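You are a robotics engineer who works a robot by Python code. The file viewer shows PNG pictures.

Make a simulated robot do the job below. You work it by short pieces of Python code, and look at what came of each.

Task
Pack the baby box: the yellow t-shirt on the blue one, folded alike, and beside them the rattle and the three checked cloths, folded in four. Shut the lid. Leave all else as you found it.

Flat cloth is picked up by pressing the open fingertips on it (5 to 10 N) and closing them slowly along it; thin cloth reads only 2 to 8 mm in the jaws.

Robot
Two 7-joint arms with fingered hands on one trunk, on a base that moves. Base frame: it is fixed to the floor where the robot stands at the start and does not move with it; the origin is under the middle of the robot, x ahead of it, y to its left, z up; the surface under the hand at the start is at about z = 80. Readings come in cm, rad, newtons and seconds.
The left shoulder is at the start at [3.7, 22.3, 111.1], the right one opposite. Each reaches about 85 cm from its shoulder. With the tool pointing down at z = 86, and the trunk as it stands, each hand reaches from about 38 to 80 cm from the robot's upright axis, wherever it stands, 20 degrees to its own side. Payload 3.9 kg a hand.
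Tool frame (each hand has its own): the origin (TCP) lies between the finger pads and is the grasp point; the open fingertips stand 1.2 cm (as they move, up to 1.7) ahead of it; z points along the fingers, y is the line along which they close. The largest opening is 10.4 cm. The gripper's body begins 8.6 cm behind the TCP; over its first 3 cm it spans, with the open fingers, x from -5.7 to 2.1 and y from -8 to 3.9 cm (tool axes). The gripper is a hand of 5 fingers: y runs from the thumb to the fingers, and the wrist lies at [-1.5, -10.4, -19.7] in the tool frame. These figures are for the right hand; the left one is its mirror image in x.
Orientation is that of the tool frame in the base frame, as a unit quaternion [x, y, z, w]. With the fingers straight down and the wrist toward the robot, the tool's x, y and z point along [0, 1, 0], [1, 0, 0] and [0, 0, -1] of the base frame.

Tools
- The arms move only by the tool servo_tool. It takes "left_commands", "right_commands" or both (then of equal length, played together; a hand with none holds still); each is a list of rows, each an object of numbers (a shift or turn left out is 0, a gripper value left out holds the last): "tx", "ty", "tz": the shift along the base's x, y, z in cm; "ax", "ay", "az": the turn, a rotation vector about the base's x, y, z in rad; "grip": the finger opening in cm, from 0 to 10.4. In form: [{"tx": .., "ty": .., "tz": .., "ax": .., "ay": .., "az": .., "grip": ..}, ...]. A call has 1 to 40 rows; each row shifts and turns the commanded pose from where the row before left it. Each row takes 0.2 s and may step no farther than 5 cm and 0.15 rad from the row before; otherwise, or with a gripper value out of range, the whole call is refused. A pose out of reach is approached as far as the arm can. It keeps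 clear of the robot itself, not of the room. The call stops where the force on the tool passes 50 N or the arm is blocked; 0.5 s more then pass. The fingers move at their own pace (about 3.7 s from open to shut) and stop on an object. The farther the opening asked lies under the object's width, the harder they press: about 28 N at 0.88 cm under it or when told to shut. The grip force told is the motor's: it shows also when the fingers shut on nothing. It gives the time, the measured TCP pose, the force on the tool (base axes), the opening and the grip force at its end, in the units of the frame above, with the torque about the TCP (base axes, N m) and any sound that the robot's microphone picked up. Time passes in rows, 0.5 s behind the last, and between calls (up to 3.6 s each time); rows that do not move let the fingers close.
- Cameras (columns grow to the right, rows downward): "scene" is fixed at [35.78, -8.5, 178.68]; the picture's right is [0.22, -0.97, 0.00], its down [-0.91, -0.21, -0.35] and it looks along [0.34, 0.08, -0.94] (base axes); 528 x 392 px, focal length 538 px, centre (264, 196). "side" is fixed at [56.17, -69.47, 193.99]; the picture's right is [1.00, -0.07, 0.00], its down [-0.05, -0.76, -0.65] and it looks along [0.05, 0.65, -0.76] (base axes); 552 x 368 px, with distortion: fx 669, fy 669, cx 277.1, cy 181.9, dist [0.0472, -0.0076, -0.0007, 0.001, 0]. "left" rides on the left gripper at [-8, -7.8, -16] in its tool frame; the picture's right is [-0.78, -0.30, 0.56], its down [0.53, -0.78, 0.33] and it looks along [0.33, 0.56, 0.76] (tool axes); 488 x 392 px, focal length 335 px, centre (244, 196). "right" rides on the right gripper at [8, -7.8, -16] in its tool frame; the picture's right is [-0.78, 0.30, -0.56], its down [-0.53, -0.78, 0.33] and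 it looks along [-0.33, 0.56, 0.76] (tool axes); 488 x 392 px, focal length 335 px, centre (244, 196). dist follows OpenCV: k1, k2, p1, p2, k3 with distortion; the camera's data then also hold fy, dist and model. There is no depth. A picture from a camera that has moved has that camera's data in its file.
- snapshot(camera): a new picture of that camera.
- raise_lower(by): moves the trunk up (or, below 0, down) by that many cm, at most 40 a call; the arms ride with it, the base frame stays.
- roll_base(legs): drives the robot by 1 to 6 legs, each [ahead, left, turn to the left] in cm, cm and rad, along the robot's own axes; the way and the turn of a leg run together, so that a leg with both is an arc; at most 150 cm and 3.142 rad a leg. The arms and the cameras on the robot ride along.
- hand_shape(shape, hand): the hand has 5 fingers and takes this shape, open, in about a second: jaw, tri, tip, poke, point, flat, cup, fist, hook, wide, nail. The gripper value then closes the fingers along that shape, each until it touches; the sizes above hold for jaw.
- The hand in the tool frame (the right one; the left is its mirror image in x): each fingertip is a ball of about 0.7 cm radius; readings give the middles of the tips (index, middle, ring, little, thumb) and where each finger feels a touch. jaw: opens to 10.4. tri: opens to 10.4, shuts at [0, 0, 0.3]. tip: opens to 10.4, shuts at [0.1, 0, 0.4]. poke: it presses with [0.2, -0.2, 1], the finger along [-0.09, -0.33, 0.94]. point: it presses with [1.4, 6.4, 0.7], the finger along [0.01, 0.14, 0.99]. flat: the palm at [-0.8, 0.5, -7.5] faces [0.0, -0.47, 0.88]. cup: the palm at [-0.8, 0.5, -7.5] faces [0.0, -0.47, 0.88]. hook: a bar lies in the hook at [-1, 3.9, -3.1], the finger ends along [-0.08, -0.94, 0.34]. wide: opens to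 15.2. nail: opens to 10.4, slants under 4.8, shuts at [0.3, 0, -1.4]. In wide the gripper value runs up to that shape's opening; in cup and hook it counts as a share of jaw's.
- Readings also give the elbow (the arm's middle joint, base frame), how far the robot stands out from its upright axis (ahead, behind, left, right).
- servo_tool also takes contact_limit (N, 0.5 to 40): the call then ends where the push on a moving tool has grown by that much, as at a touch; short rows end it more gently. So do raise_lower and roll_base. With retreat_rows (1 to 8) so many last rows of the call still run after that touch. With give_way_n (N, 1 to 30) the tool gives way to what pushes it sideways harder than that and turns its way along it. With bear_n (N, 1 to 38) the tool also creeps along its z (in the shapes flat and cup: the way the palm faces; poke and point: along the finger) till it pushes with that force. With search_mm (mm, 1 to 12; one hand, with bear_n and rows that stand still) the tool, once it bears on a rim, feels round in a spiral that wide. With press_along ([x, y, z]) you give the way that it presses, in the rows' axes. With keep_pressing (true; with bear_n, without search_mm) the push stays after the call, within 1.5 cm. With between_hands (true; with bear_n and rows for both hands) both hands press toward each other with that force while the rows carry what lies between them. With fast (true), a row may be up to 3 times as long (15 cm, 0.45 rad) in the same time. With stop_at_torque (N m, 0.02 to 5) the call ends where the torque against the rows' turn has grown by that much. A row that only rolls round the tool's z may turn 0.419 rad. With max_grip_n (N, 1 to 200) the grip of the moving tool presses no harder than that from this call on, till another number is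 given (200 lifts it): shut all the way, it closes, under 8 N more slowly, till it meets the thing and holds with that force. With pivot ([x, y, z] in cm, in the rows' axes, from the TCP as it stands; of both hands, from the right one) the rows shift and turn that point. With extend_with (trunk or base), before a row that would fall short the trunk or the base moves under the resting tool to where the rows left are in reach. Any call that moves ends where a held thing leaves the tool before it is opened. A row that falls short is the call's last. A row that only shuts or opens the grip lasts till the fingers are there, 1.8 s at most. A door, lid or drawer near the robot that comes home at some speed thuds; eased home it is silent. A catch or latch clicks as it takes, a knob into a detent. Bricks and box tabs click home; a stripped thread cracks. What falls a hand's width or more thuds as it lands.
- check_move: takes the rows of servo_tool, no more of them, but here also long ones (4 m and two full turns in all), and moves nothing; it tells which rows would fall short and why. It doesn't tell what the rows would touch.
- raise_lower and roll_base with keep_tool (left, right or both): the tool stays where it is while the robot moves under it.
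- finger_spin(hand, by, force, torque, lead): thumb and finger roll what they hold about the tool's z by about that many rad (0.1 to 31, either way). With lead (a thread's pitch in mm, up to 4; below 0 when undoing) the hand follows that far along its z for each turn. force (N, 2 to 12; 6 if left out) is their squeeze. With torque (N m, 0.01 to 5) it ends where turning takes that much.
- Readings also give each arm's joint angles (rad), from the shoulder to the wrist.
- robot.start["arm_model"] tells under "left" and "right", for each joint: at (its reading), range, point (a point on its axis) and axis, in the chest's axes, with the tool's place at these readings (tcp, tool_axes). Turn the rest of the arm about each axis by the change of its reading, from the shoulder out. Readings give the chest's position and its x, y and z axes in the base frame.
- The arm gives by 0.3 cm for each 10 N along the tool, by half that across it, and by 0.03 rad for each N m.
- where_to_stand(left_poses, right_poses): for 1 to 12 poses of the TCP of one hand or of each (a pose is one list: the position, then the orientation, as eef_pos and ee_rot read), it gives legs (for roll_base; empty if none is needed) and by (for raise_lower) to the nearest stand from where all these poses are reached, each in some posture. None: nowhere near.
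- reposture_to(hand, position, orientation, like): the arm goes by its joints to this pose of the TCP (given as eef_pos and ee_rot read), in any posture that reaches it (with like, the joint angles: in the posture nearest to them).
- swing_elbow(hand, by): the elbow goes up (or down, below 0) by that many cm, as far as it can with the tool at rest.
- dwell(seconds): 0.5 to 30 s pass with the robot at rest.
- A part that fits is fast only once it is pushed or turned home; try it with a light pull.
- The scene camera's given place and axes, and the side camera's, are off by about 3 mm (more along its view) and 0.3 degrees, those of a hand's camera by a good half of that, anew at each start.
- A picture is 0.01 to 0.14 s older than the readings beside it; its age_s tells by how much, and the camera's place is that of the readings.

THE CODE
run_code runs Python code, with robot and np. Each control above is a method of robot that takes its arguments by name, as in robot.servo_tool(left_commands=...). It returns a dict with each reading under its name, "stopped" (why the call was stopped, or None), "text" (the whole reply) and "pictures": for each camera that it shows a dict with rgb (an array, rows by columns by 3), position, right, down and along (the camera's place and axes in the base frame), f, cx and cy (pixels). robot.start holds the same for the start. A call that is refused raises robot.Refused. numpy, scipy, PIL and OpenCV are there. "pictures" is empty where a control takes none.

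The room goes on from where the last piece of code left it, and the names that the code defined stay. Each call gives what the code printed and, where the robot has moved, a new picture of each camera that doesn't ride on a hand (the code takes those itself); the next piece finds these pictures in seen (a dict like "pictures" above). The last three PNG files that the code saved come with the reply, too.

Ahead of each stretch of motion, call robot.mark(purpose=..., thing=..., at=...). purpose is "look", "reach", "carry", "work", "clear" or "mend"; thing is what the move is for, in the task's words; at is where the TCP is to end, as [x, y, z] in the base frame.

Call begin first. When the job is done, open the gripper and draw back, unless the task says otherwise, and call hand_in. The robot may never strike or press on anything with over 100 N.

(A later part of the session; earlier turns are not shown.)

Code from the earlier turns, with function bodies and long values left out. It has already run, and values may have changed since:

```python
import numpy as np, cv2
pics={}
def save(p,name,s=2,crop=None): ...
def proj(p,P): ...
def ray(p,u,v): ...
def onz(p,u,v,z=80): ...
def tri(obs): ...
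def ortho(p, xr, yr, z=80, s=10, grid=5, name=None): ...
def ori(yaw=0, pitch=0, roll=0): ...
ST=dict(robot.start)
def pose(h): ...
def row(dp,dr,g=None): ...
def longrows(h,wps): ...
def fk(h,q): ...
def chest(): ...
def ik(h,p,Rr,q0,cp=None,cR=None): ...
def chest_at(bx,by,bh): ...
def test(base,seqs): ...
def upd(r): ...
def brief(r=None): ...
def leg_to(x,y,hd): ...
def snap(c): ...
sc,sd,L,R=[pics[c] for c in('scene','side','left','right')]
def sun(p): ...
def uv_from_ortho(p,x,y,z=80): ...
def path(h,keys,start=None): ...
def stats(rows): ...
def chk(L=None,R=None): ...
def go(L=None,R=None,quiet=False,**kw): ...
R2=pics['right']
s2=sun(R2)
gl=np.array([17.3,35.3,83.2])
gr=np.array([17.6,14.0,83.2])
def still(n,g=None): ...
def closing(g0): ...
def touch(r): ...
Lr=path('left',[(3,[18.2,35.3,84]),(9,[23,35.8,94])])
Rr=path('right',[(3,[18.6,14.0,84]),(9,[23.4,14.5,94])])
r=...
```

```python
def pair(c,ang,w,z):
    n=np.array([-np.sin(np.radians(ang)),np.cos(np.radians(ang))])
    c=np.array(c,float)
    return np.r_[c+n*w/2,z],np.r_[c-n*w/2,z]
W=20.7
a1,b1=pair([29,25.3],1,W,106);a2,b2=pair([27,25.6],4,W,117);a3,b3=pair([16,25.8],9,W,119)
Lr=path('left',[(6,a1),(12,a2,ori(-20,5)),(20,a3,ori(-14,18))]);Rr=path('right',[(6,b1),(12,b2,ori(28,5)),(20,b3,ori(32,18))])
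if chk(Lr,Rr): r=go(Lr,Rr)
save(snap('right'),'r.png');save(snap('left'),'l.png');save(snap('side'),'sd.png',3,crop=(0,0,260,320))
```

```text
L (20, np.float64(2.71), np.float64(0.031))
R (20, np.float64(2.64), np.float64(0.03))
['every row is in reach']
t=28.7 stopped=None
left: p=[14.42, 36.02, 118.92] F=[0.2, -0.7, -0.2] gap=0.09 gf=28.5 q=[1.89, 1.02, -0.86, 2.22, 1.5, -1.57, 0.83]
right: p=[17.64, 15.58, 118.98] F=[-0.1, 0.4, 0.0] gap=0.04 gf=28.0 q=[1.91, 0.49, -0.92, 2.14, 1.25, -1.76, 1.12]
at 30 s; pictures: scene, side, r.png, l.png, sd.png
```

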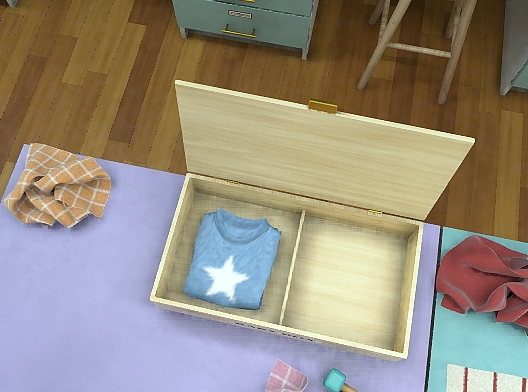

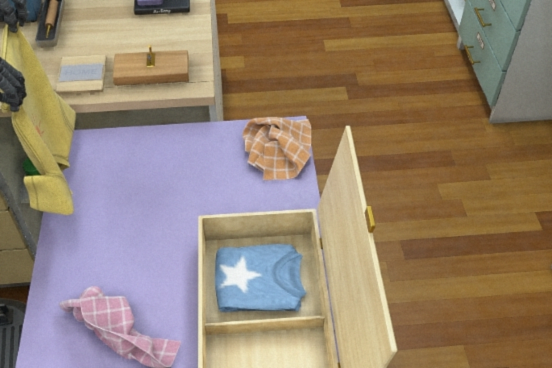

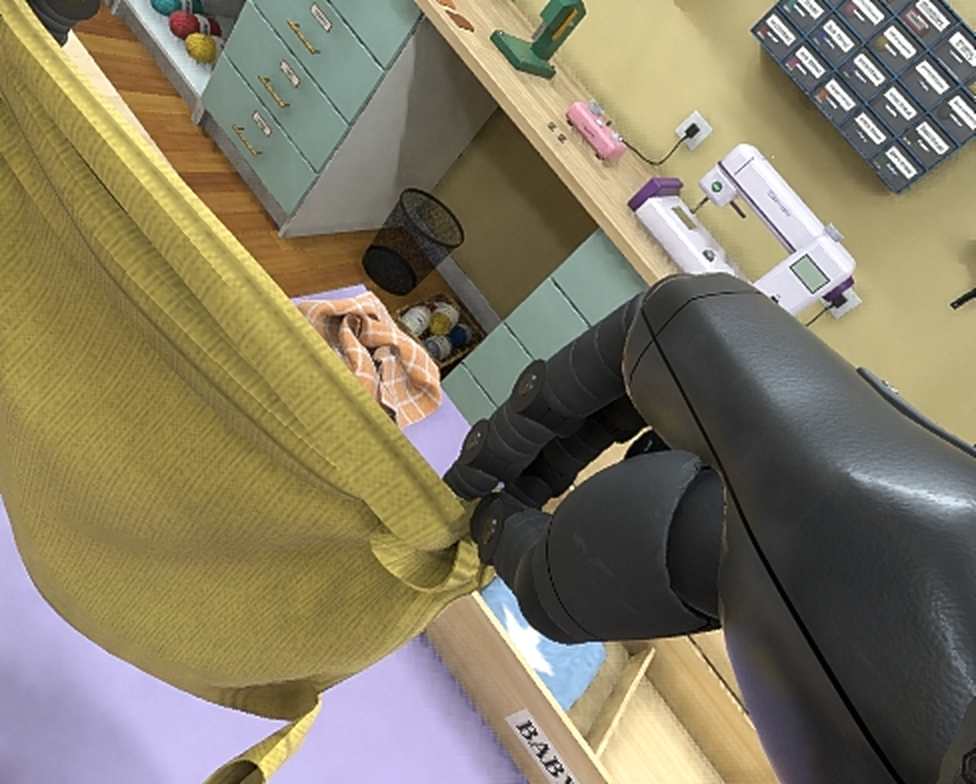

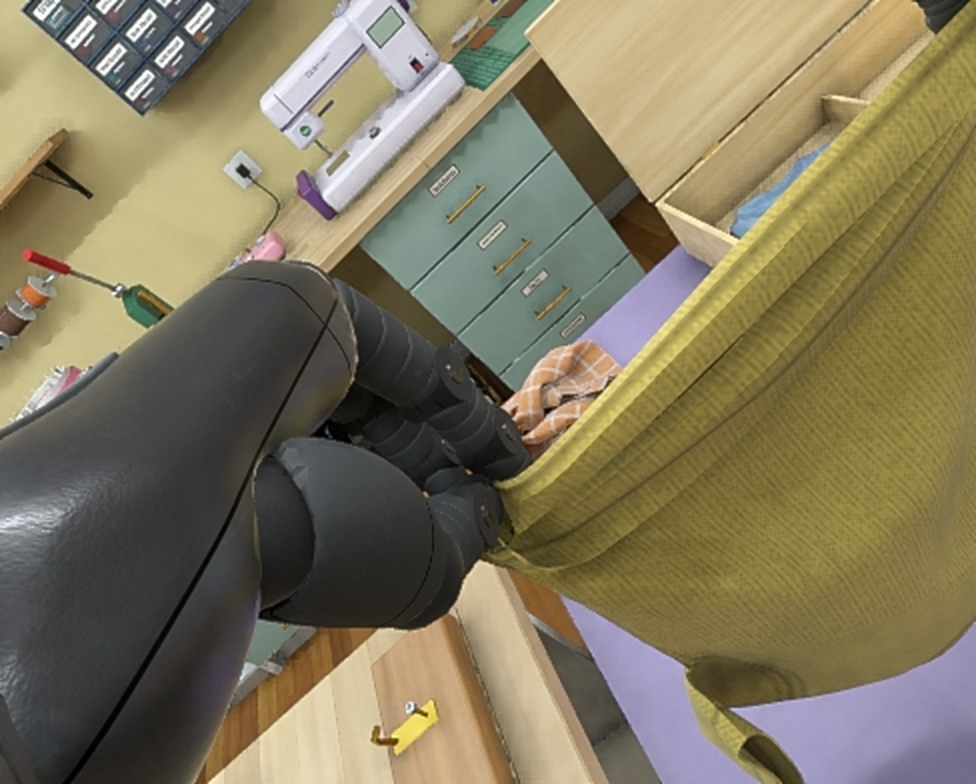

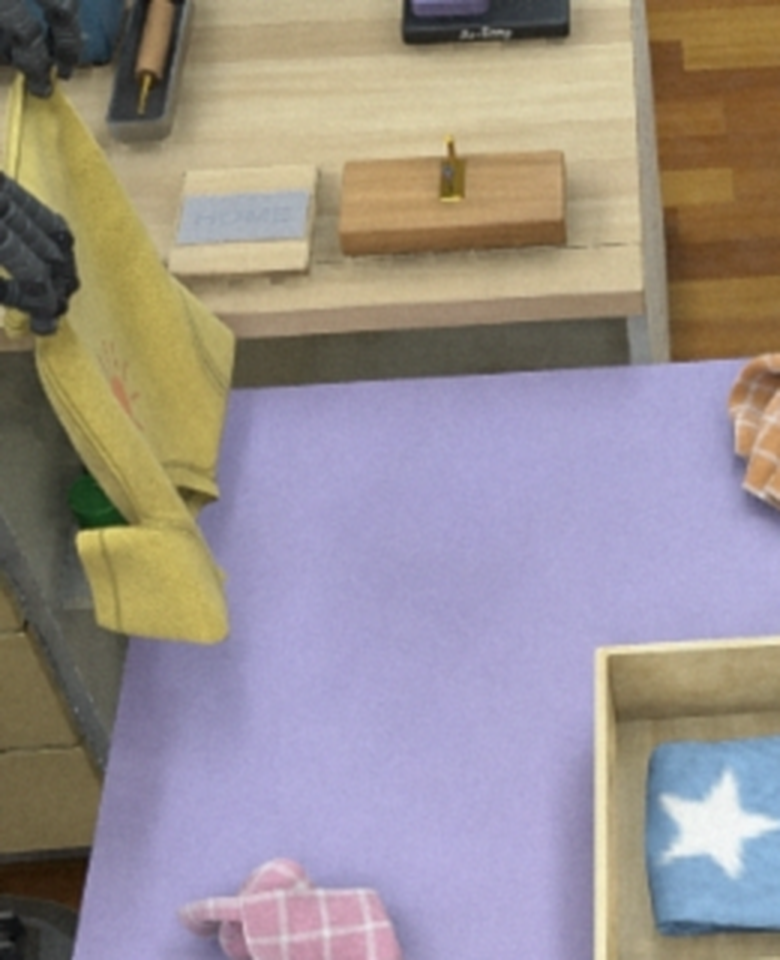

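```python
sd=pics['side']
def ony(p,u,v,y):
    d=ray(p,u,v);t=(y-p['position'][1])/d[1];return p['position']+t*d
print('collar',ony(sd,215/3,497/3,30.5))
u=np.array([np.cos(np.radians(9)),np.sin(np.radians(9))]);C0=np.array([13.0,25.6])
def kp(s,z): return pair(C0+u*s,9,W,z)
ks=[(4,0.5,113.5,15),(7,5,111.5,12),(12,14,105,5),(18,24,95,-3),(24,31.5,85.5,-10),(27,33,83,-12)]
Lr=path('left',[(k,kp(s,z)[0],ori(-14,pt)) for k,s,z,pt in ks]);Rr=path('right',[(k,kp(s,z)[1],ori(32,pt)) for k,s,z,pt in ks])
print(kp(33,83))
if chk(Lr,Rr):
    robot.mark(purpose='work',thing='yellow t-shirt (turn it over)',at=kp(33,83)[0].tolist())
    r=go(Lr,Rr)
    save(snap('right'),'r.png');save(snap('left'),'l.png');ortho(snap('side'),(5,60),(-5,55),s=16,name='o1.png')
```

```text
collar [18.64266863 30.5        86.34174376]
(array([43.97461853, 40.98491167, 83.        ]), array([47.21281195, 20.53976302, 83.        ]))
L (27, np.float64(2.43), np.float64(0.024))
R (27, np.float64(2.43), np.float64(0.024))
['every row is in reach']
t=36.7 stopped=None
left: p=[43.97, 41.01, 82.99] F=[0.2, -0.9, 0.2] gap=0.09 gf=28.6 q=[1.46, 0.31, -1.26, 0.7, 1.28, -1.13, -0.05]
right: p=[47.33, 20.66, 83.0] F=[-0.3, 1.7, 0.1] gap=0.02 gf=27.9 q=[1.52, -0.16, -1.27, 0.22, 1.25, -1.07, -0.04]
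at 37 s; pictures: scene, side, r.png, l.png, o1.png
```

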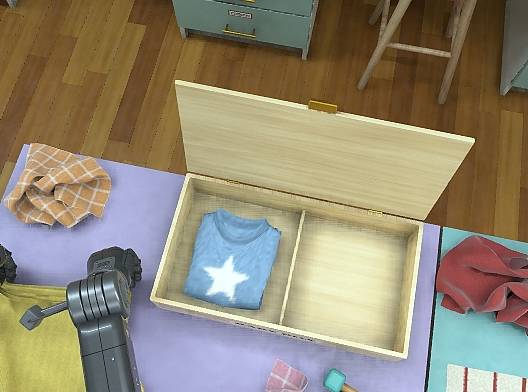

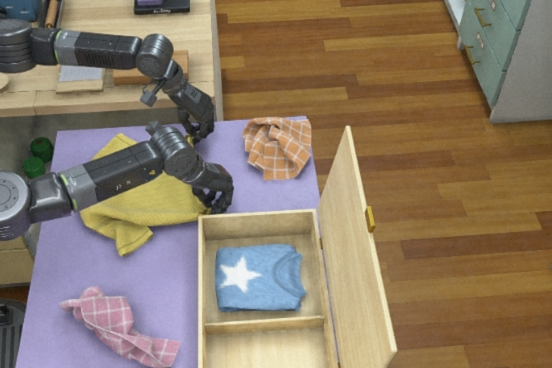

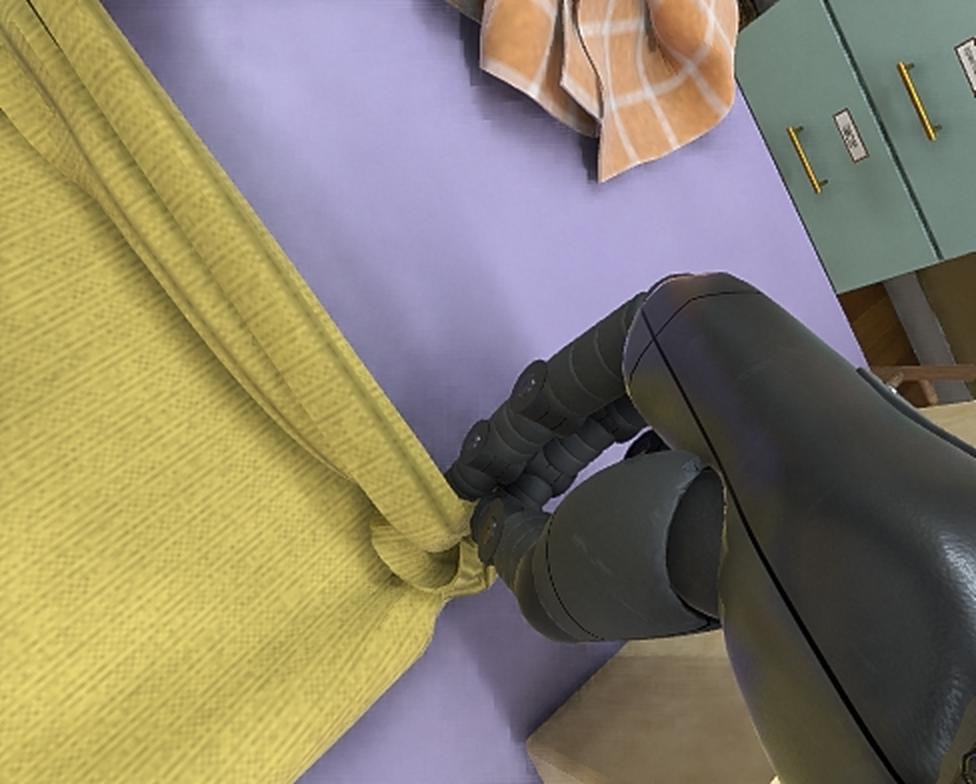

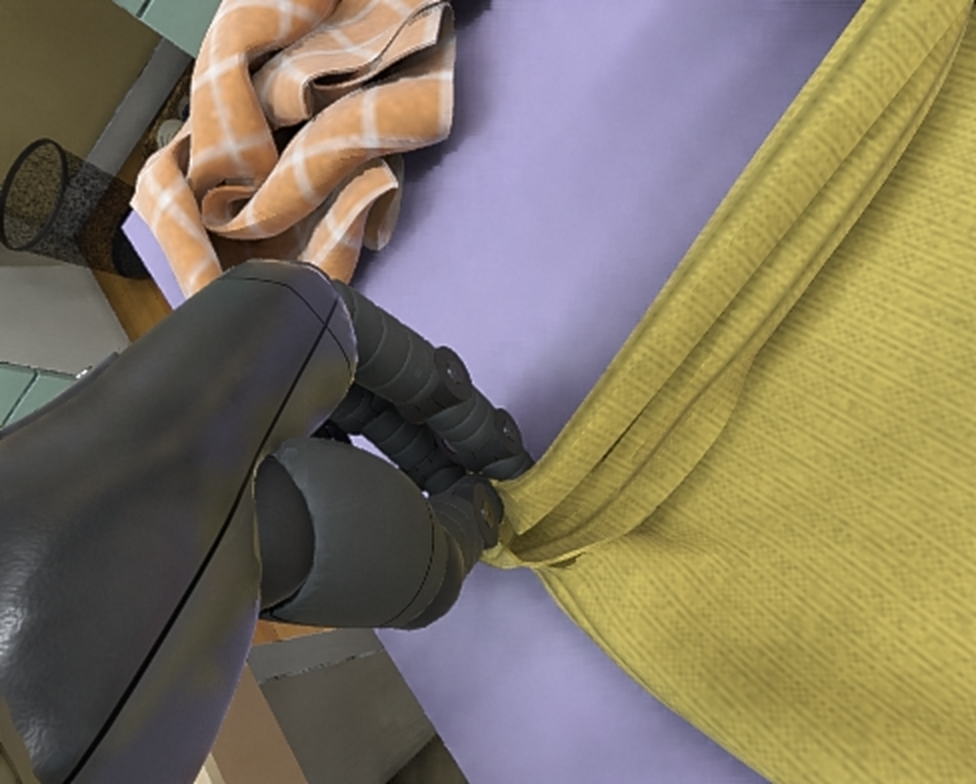

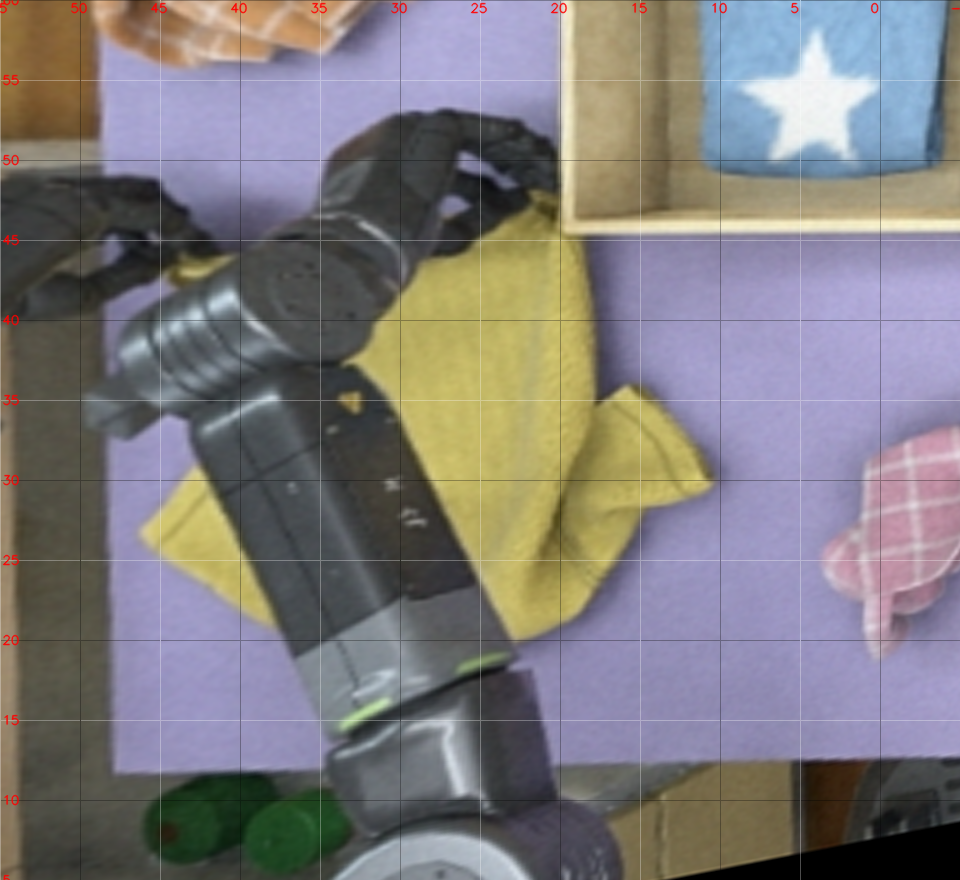

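```python
save(pics['side'],'sd.png',6,crop=(50,110,240,270))
save(snap('scene'),'s.png',5,crop=(0,230,200,392))
```

```text
at 37 s; pictures: sd.png, s.png
```

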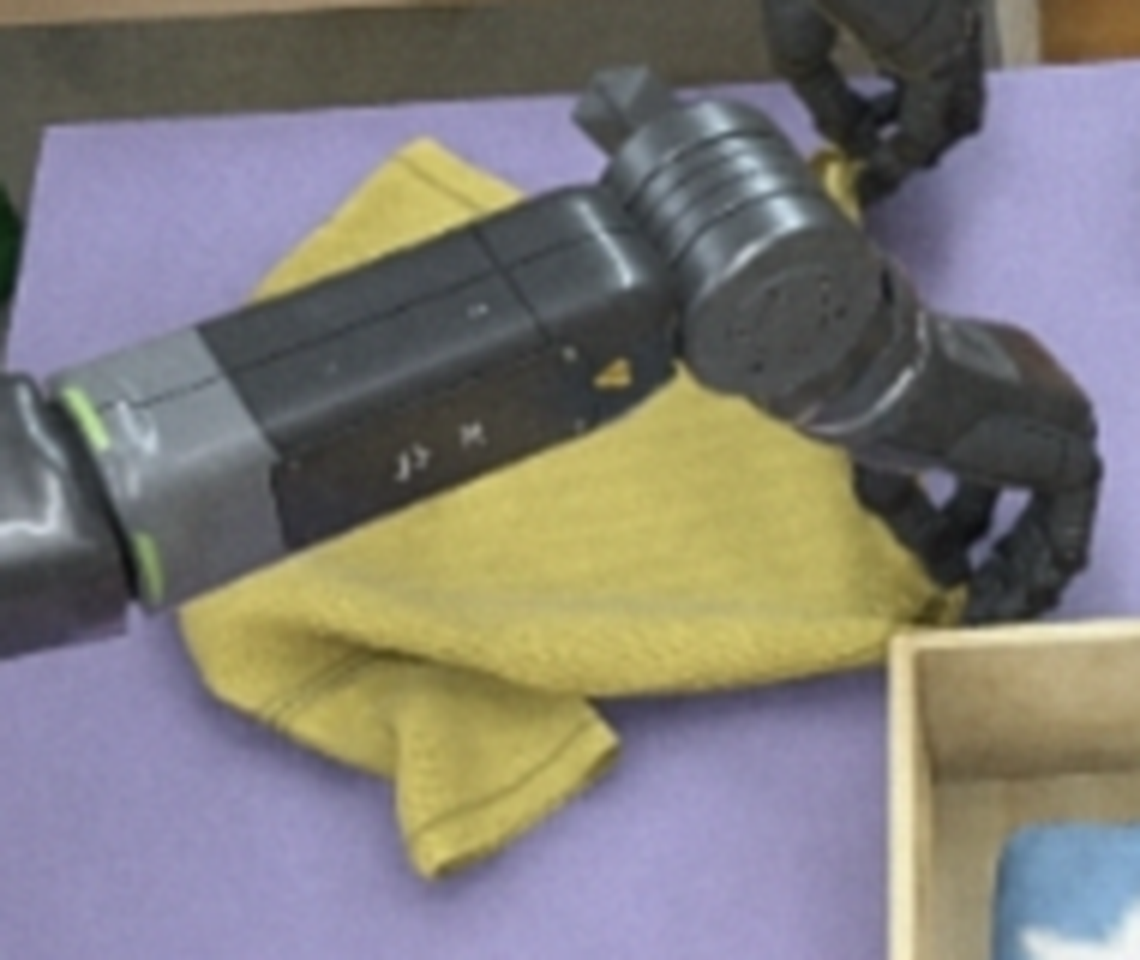

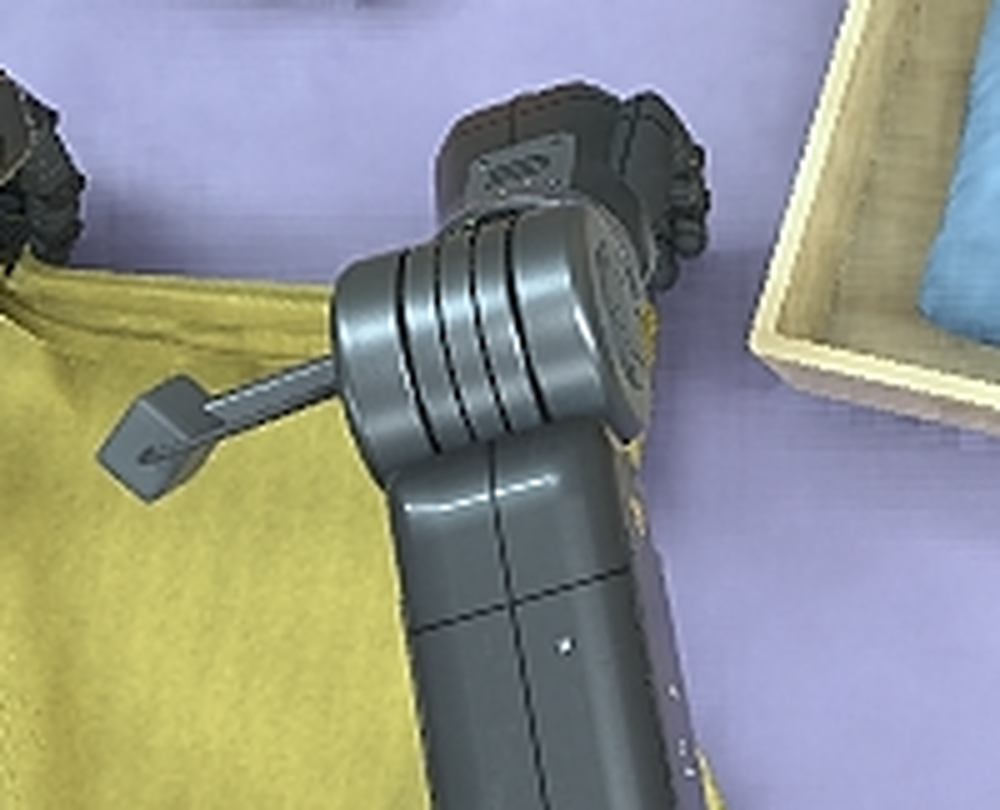

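```python
W=20.6
ks=[(7,[39,29],7,99,-5),(14,[26,27],4,115,5),(21,[14.5,25.5],2,119,18)]
Lr=path('left',[(k,pair(c,a,W,z)[0],ori(a-20,pt)) for k,c,a,z,pt in ks]);Rr=path('right',[(k,pair(c,a,W,z)[1],ori(a+20,pt)) for k,c,a,z,pt in ks])
if chk(Lr,Rr):
    robot.mark(purpose='mend',thing='yellow t-shirt (lay it flat again)',at=[4,35.5,119])
    r=go(Lr,Rr)
    r=upd(robot.roll_base(legs=[leg_to(-32,12.4,0.147)]));brief(r);print(ST['robot x, y, heading'])
    save(snap('right'),'r.png');save(snap('left'),'l.png');save(snap('side'),'sd.png',3,crop=(0,0,260,368))
```

```text
L (21, np.float64(3.31), np.float64(0.033))
R (21, np.float64(3.4), np.float64(0.033))
['every row is in reach']
t=41.7 stopped=None
left: p=[14.12, 35.83, 119.03] F=[0.2, -0.7, -0.2] gap=0.09 gf=28.1 q=[1.89, 1.04, -0.86, 2.2, 1.56, -1.52, 0.75]
right: p=[14.71, 15.0, 119.01] F=[-0.3, 1.2, 0.0] gap=0.02 gf=27.8 q=[2.19, 0.51, -1.14, 2.19, 1.38, -1.76, 1.43]
t=43.6 stopped=None
left: p=[4.22, 35.73, 119.02] F=[0.4, -1.1, -0.2] gap=0.09 gf=27.9 q=[1.89, 1.04, -0.86, 2.2, 1.56, -1.52, 0.75]
right: p=[4.78, 14.93, 119.01] F=[-0.1, 1.1, 0.7] gap=0.02 gf=28.4 q=[2.19, 0.51, -1.14, 2.19, 1.38, -1.76, 1.43]
[-31.89, 12.34, 0.142]
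at 45 s; pictures: scene, side, r.png, l.png, sd.png
```

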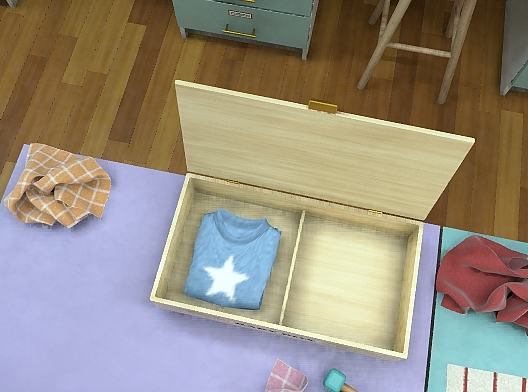

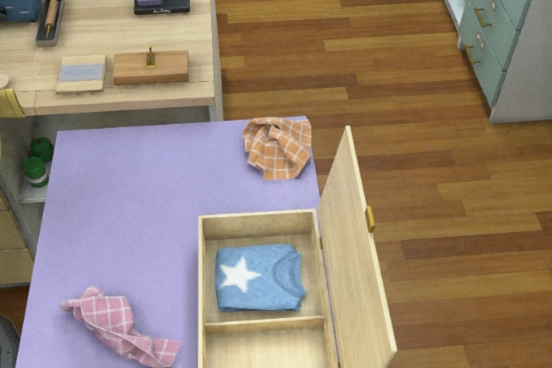

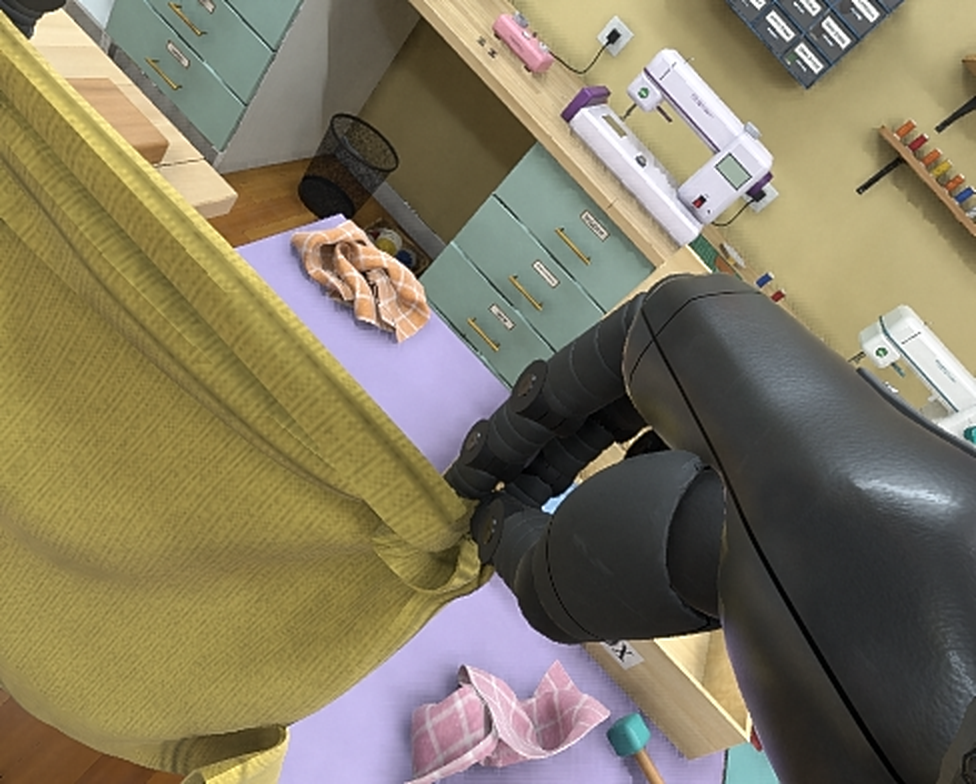

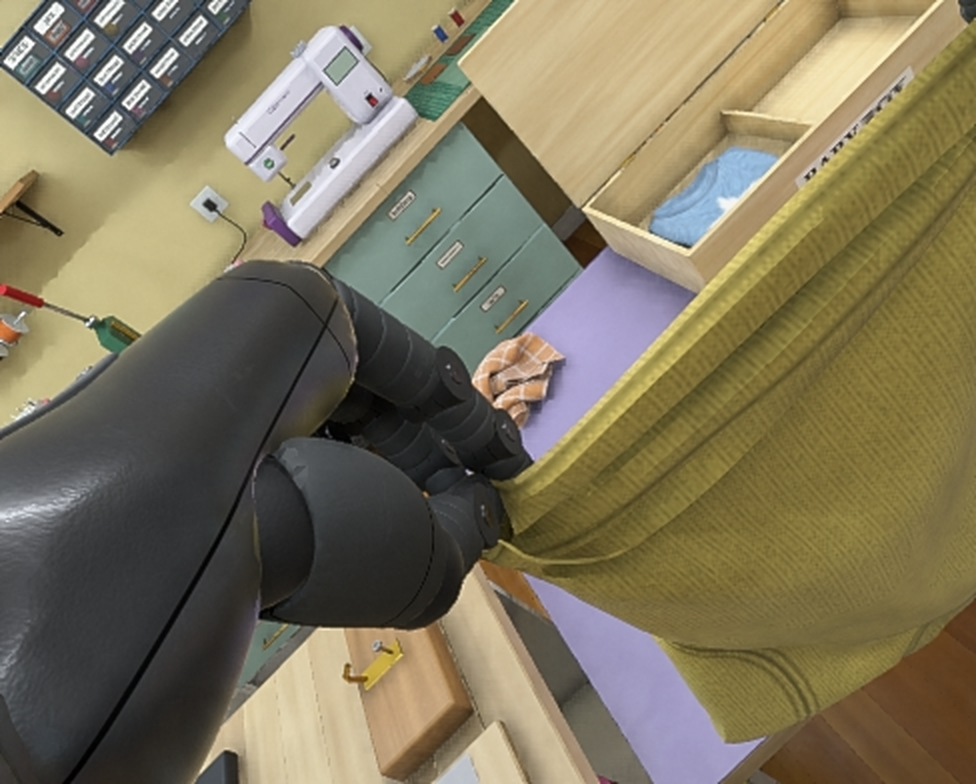

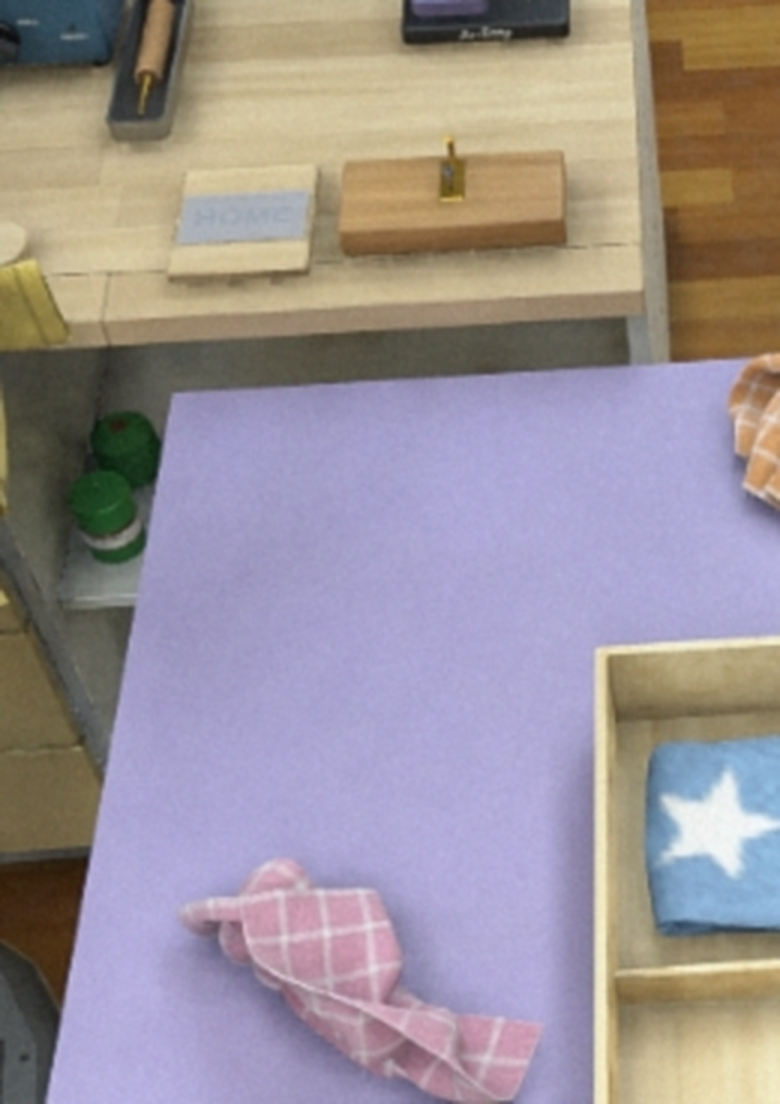

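```python
brief()
sd=snap('side');L=snap('left');R=snap('right')
for y in(36,40,44,48): print(y,ony(sd,36/3,262/3,y),ony(sd,68/3,338/3,y))
for z in(86,88,90,92,94,96): print(z,onz(L,725/2,742/2,z),onz(L,655/2,640/2,z),onz(L,815/2,712/2,z))
save(sd,'sd.png',5,crop=(0,60,100,230));save(L,'l.png',5,crop=(300,270,488,392));save(R,'r.png',5,crop=(0,290,200,392))
```

```text
t=43.6 stopped=None
left: p=[4.22, 35.73, 119.02] F=[0.4, -1.1, -0.2] gap=0.09 gf=27.9 q=[1.89, 1.04, -0.86, 2.2, 1.56, -1.52, 0.75]
right: p=[4.78, 14.93, 119.01] F=[-0.1, 1.1, 0.7] gap=0.02 gf=28.4 q=[2.19, 0.51, -1.14, 2.19, 1.38, -1.76, 1.43]
36 [ 10.38902781  36.         104.20967094] [10.48893474 36.         97.29098461]
40 [  8.65276263  40.         100.80470919] [ 8.75645857 40.         93.62362838]
44 [ 6.91649744 44.         97.39974743] [ 7.02398241 44.         89.95627215]
48 [ 5.18023226 48.         93.99478568] [ 5.29150625 48.         86.28891592]
86 [10.76314134 40.77182106 86.        ] [19.32223793 40.45979831 86.        ] [ 8.5643305  35.16087603 86.        ]
88 [ 9.8580763  40.38883715 88.        ] [18.04390221 40.09042203 88.        ] [ 7.75515778 35.02259099 88.        ]
90 [ 8.95301126 40.00585324 90.        ] [16.7655665  39.72104574 90.        ] [ 6.94598506 34.88430594 90.        ]
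92 [ 8.04794622 39.62286933 92.        ] [15.48723078 39.35166945 92.        ] [ 6.13681234 34.7460209  92.        ]
94 [ 7.14288119 39.23988542 94.        ] [14.20889507 38.98229316 94.        ] [ 5.32763962 34.60773586 94.        ]
96 [ 6.23781615 38.85690151 96.        ] [12.93055935 38.61291687 96.        ] [ 4.5184669  34.46945081 96.        ]
at 47 s; pictures: sd.png, l.png, r.png
```

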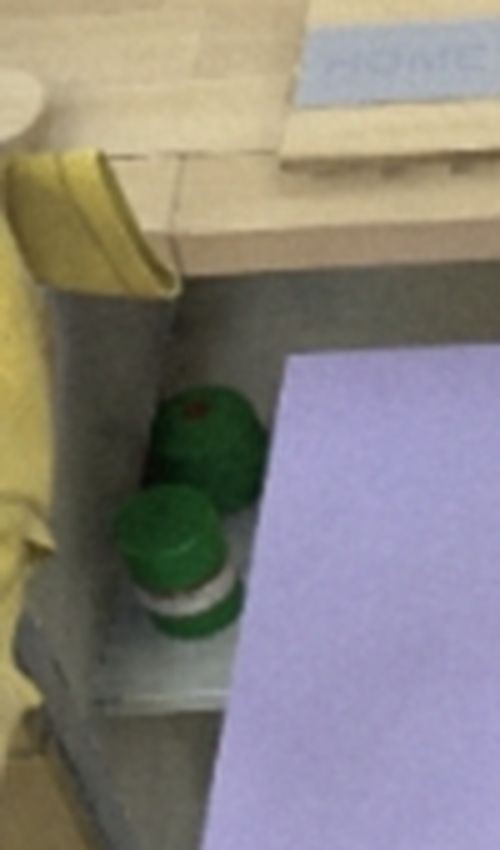

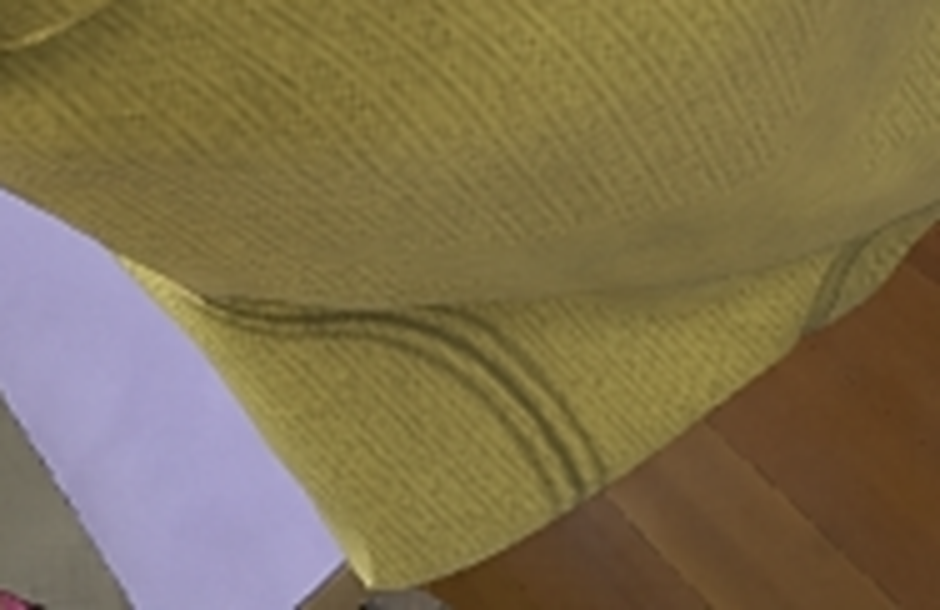

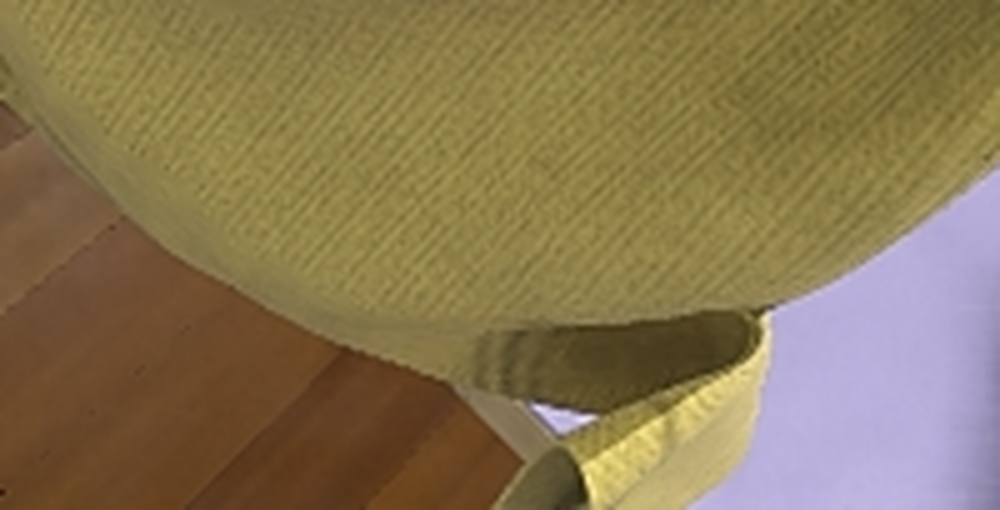

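```python
ks=[(10,[4.8,25.2],2,94,2),(15,[6.5,25.3],3,85.5,-3),(20,[14,25.8],6,83.3,-6),(36,[35,29],9,83,-10)]
Lr=path('left',[(k,pair(c,a,W,z)[0],ori(a-20,pt)) for k,c,a,z,pt in ks]);Rr=path('right',[(k,pair(c,a,W,z)[1],ori(a+20,pt)) for k,c,a,z,pt in ks])
if chk(Lr,Rr):
    robot.mark(purpose='mend',thing='yellow t-shirt (lay it flat again)',at=pair([45.6,30.8],9,W,83)[0].tolist())
    r=go(Lr,Rr)
    save(snap('right'),'r.png');save(snap('left'),'l.png');save(snap('side'),'sd.png',5,crop=(0,100,220,300))
```

```text
L (36, np.float64(2.98), np.float64(0.028))
R (36, np.float64(2.98), np.float64(0.028))
['every row is in reach']
t=55.7 stopped=None
left: p=[33.35, 39.13, 82.94] F=[0.1, -1.0, 0.4] gap=0.09 gf=28.2 q=[1.42, 0.37, -1.26, 0.88, 1.19, -1.12, 0.14]
right: p=[36.69, 18.82, 82.98] F=[-0.1, 0.9, 0.4] gap=0.02 gf=28.6 q=[1.54, 0.08, -1.54, 0.66, 1.34, -1.03, 0.28]
at 56 s; pictures: scene, side, r.png, l.png, sd.png
```

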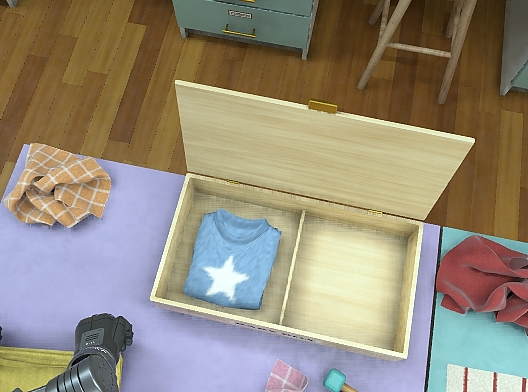

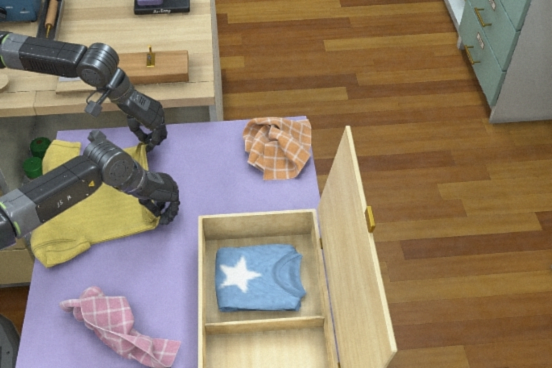

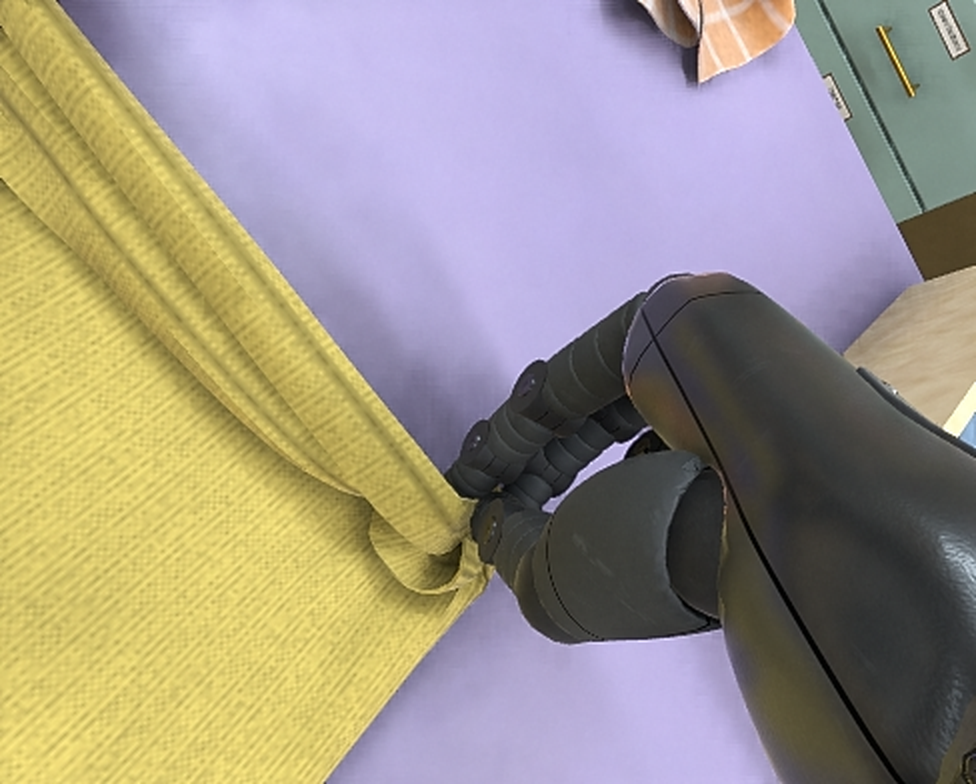

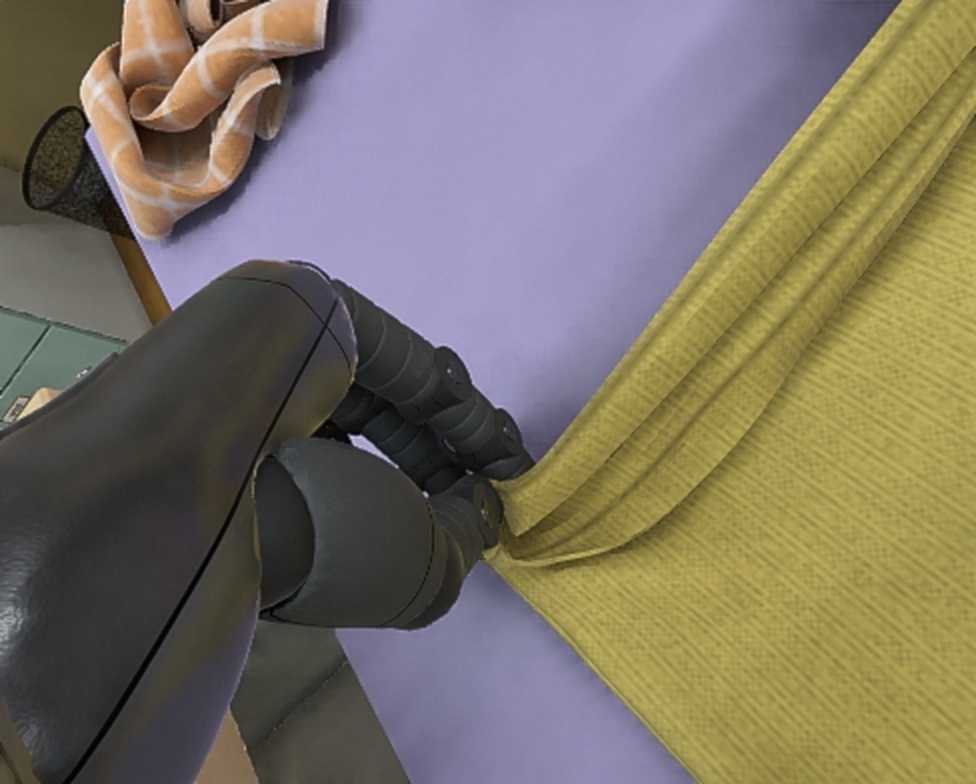

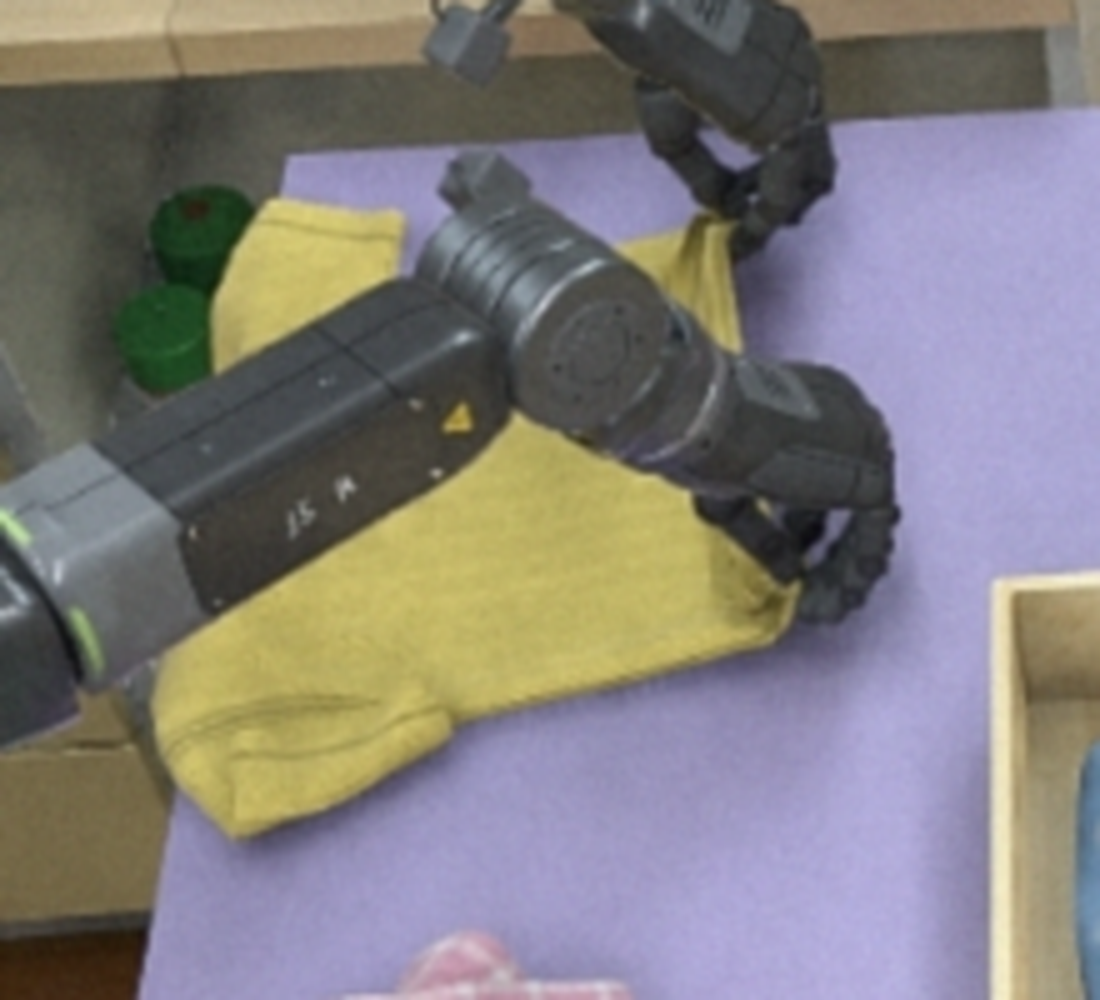

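```python
r=upd(robot.roll_base(legs=[[11.3,0.2,0]]));brief(r);print(ST['robot x, y, heading'])
save(snap('side'),'sd.png',5,crop=(20,100,240,300));ortho(pics['side'],(5,60),(-5,55),s=16,name='o1.png');
```

```text
t=57.6 stopped=None
left: p=[44.08, 41.1, 82.95] F=[0.1, -0.9, -0.2] gap=0.09 gf=28.5 q=[1.43, 0.37, -1.26, 0.88, 1.19, -1.12, 0.15]
right: p=[47.49, 20.86, 82.99] F=[-0.2, 0.5, 0.2] gap=0.02 gf=27.6 q=[1.54, 0.07, -1.53, 0.65, 1.35, -1.03, 0.26]
[-21.24, 14.56, 0.151]
at 58 s; pictures: scene, side, sd.png, o1.png
```

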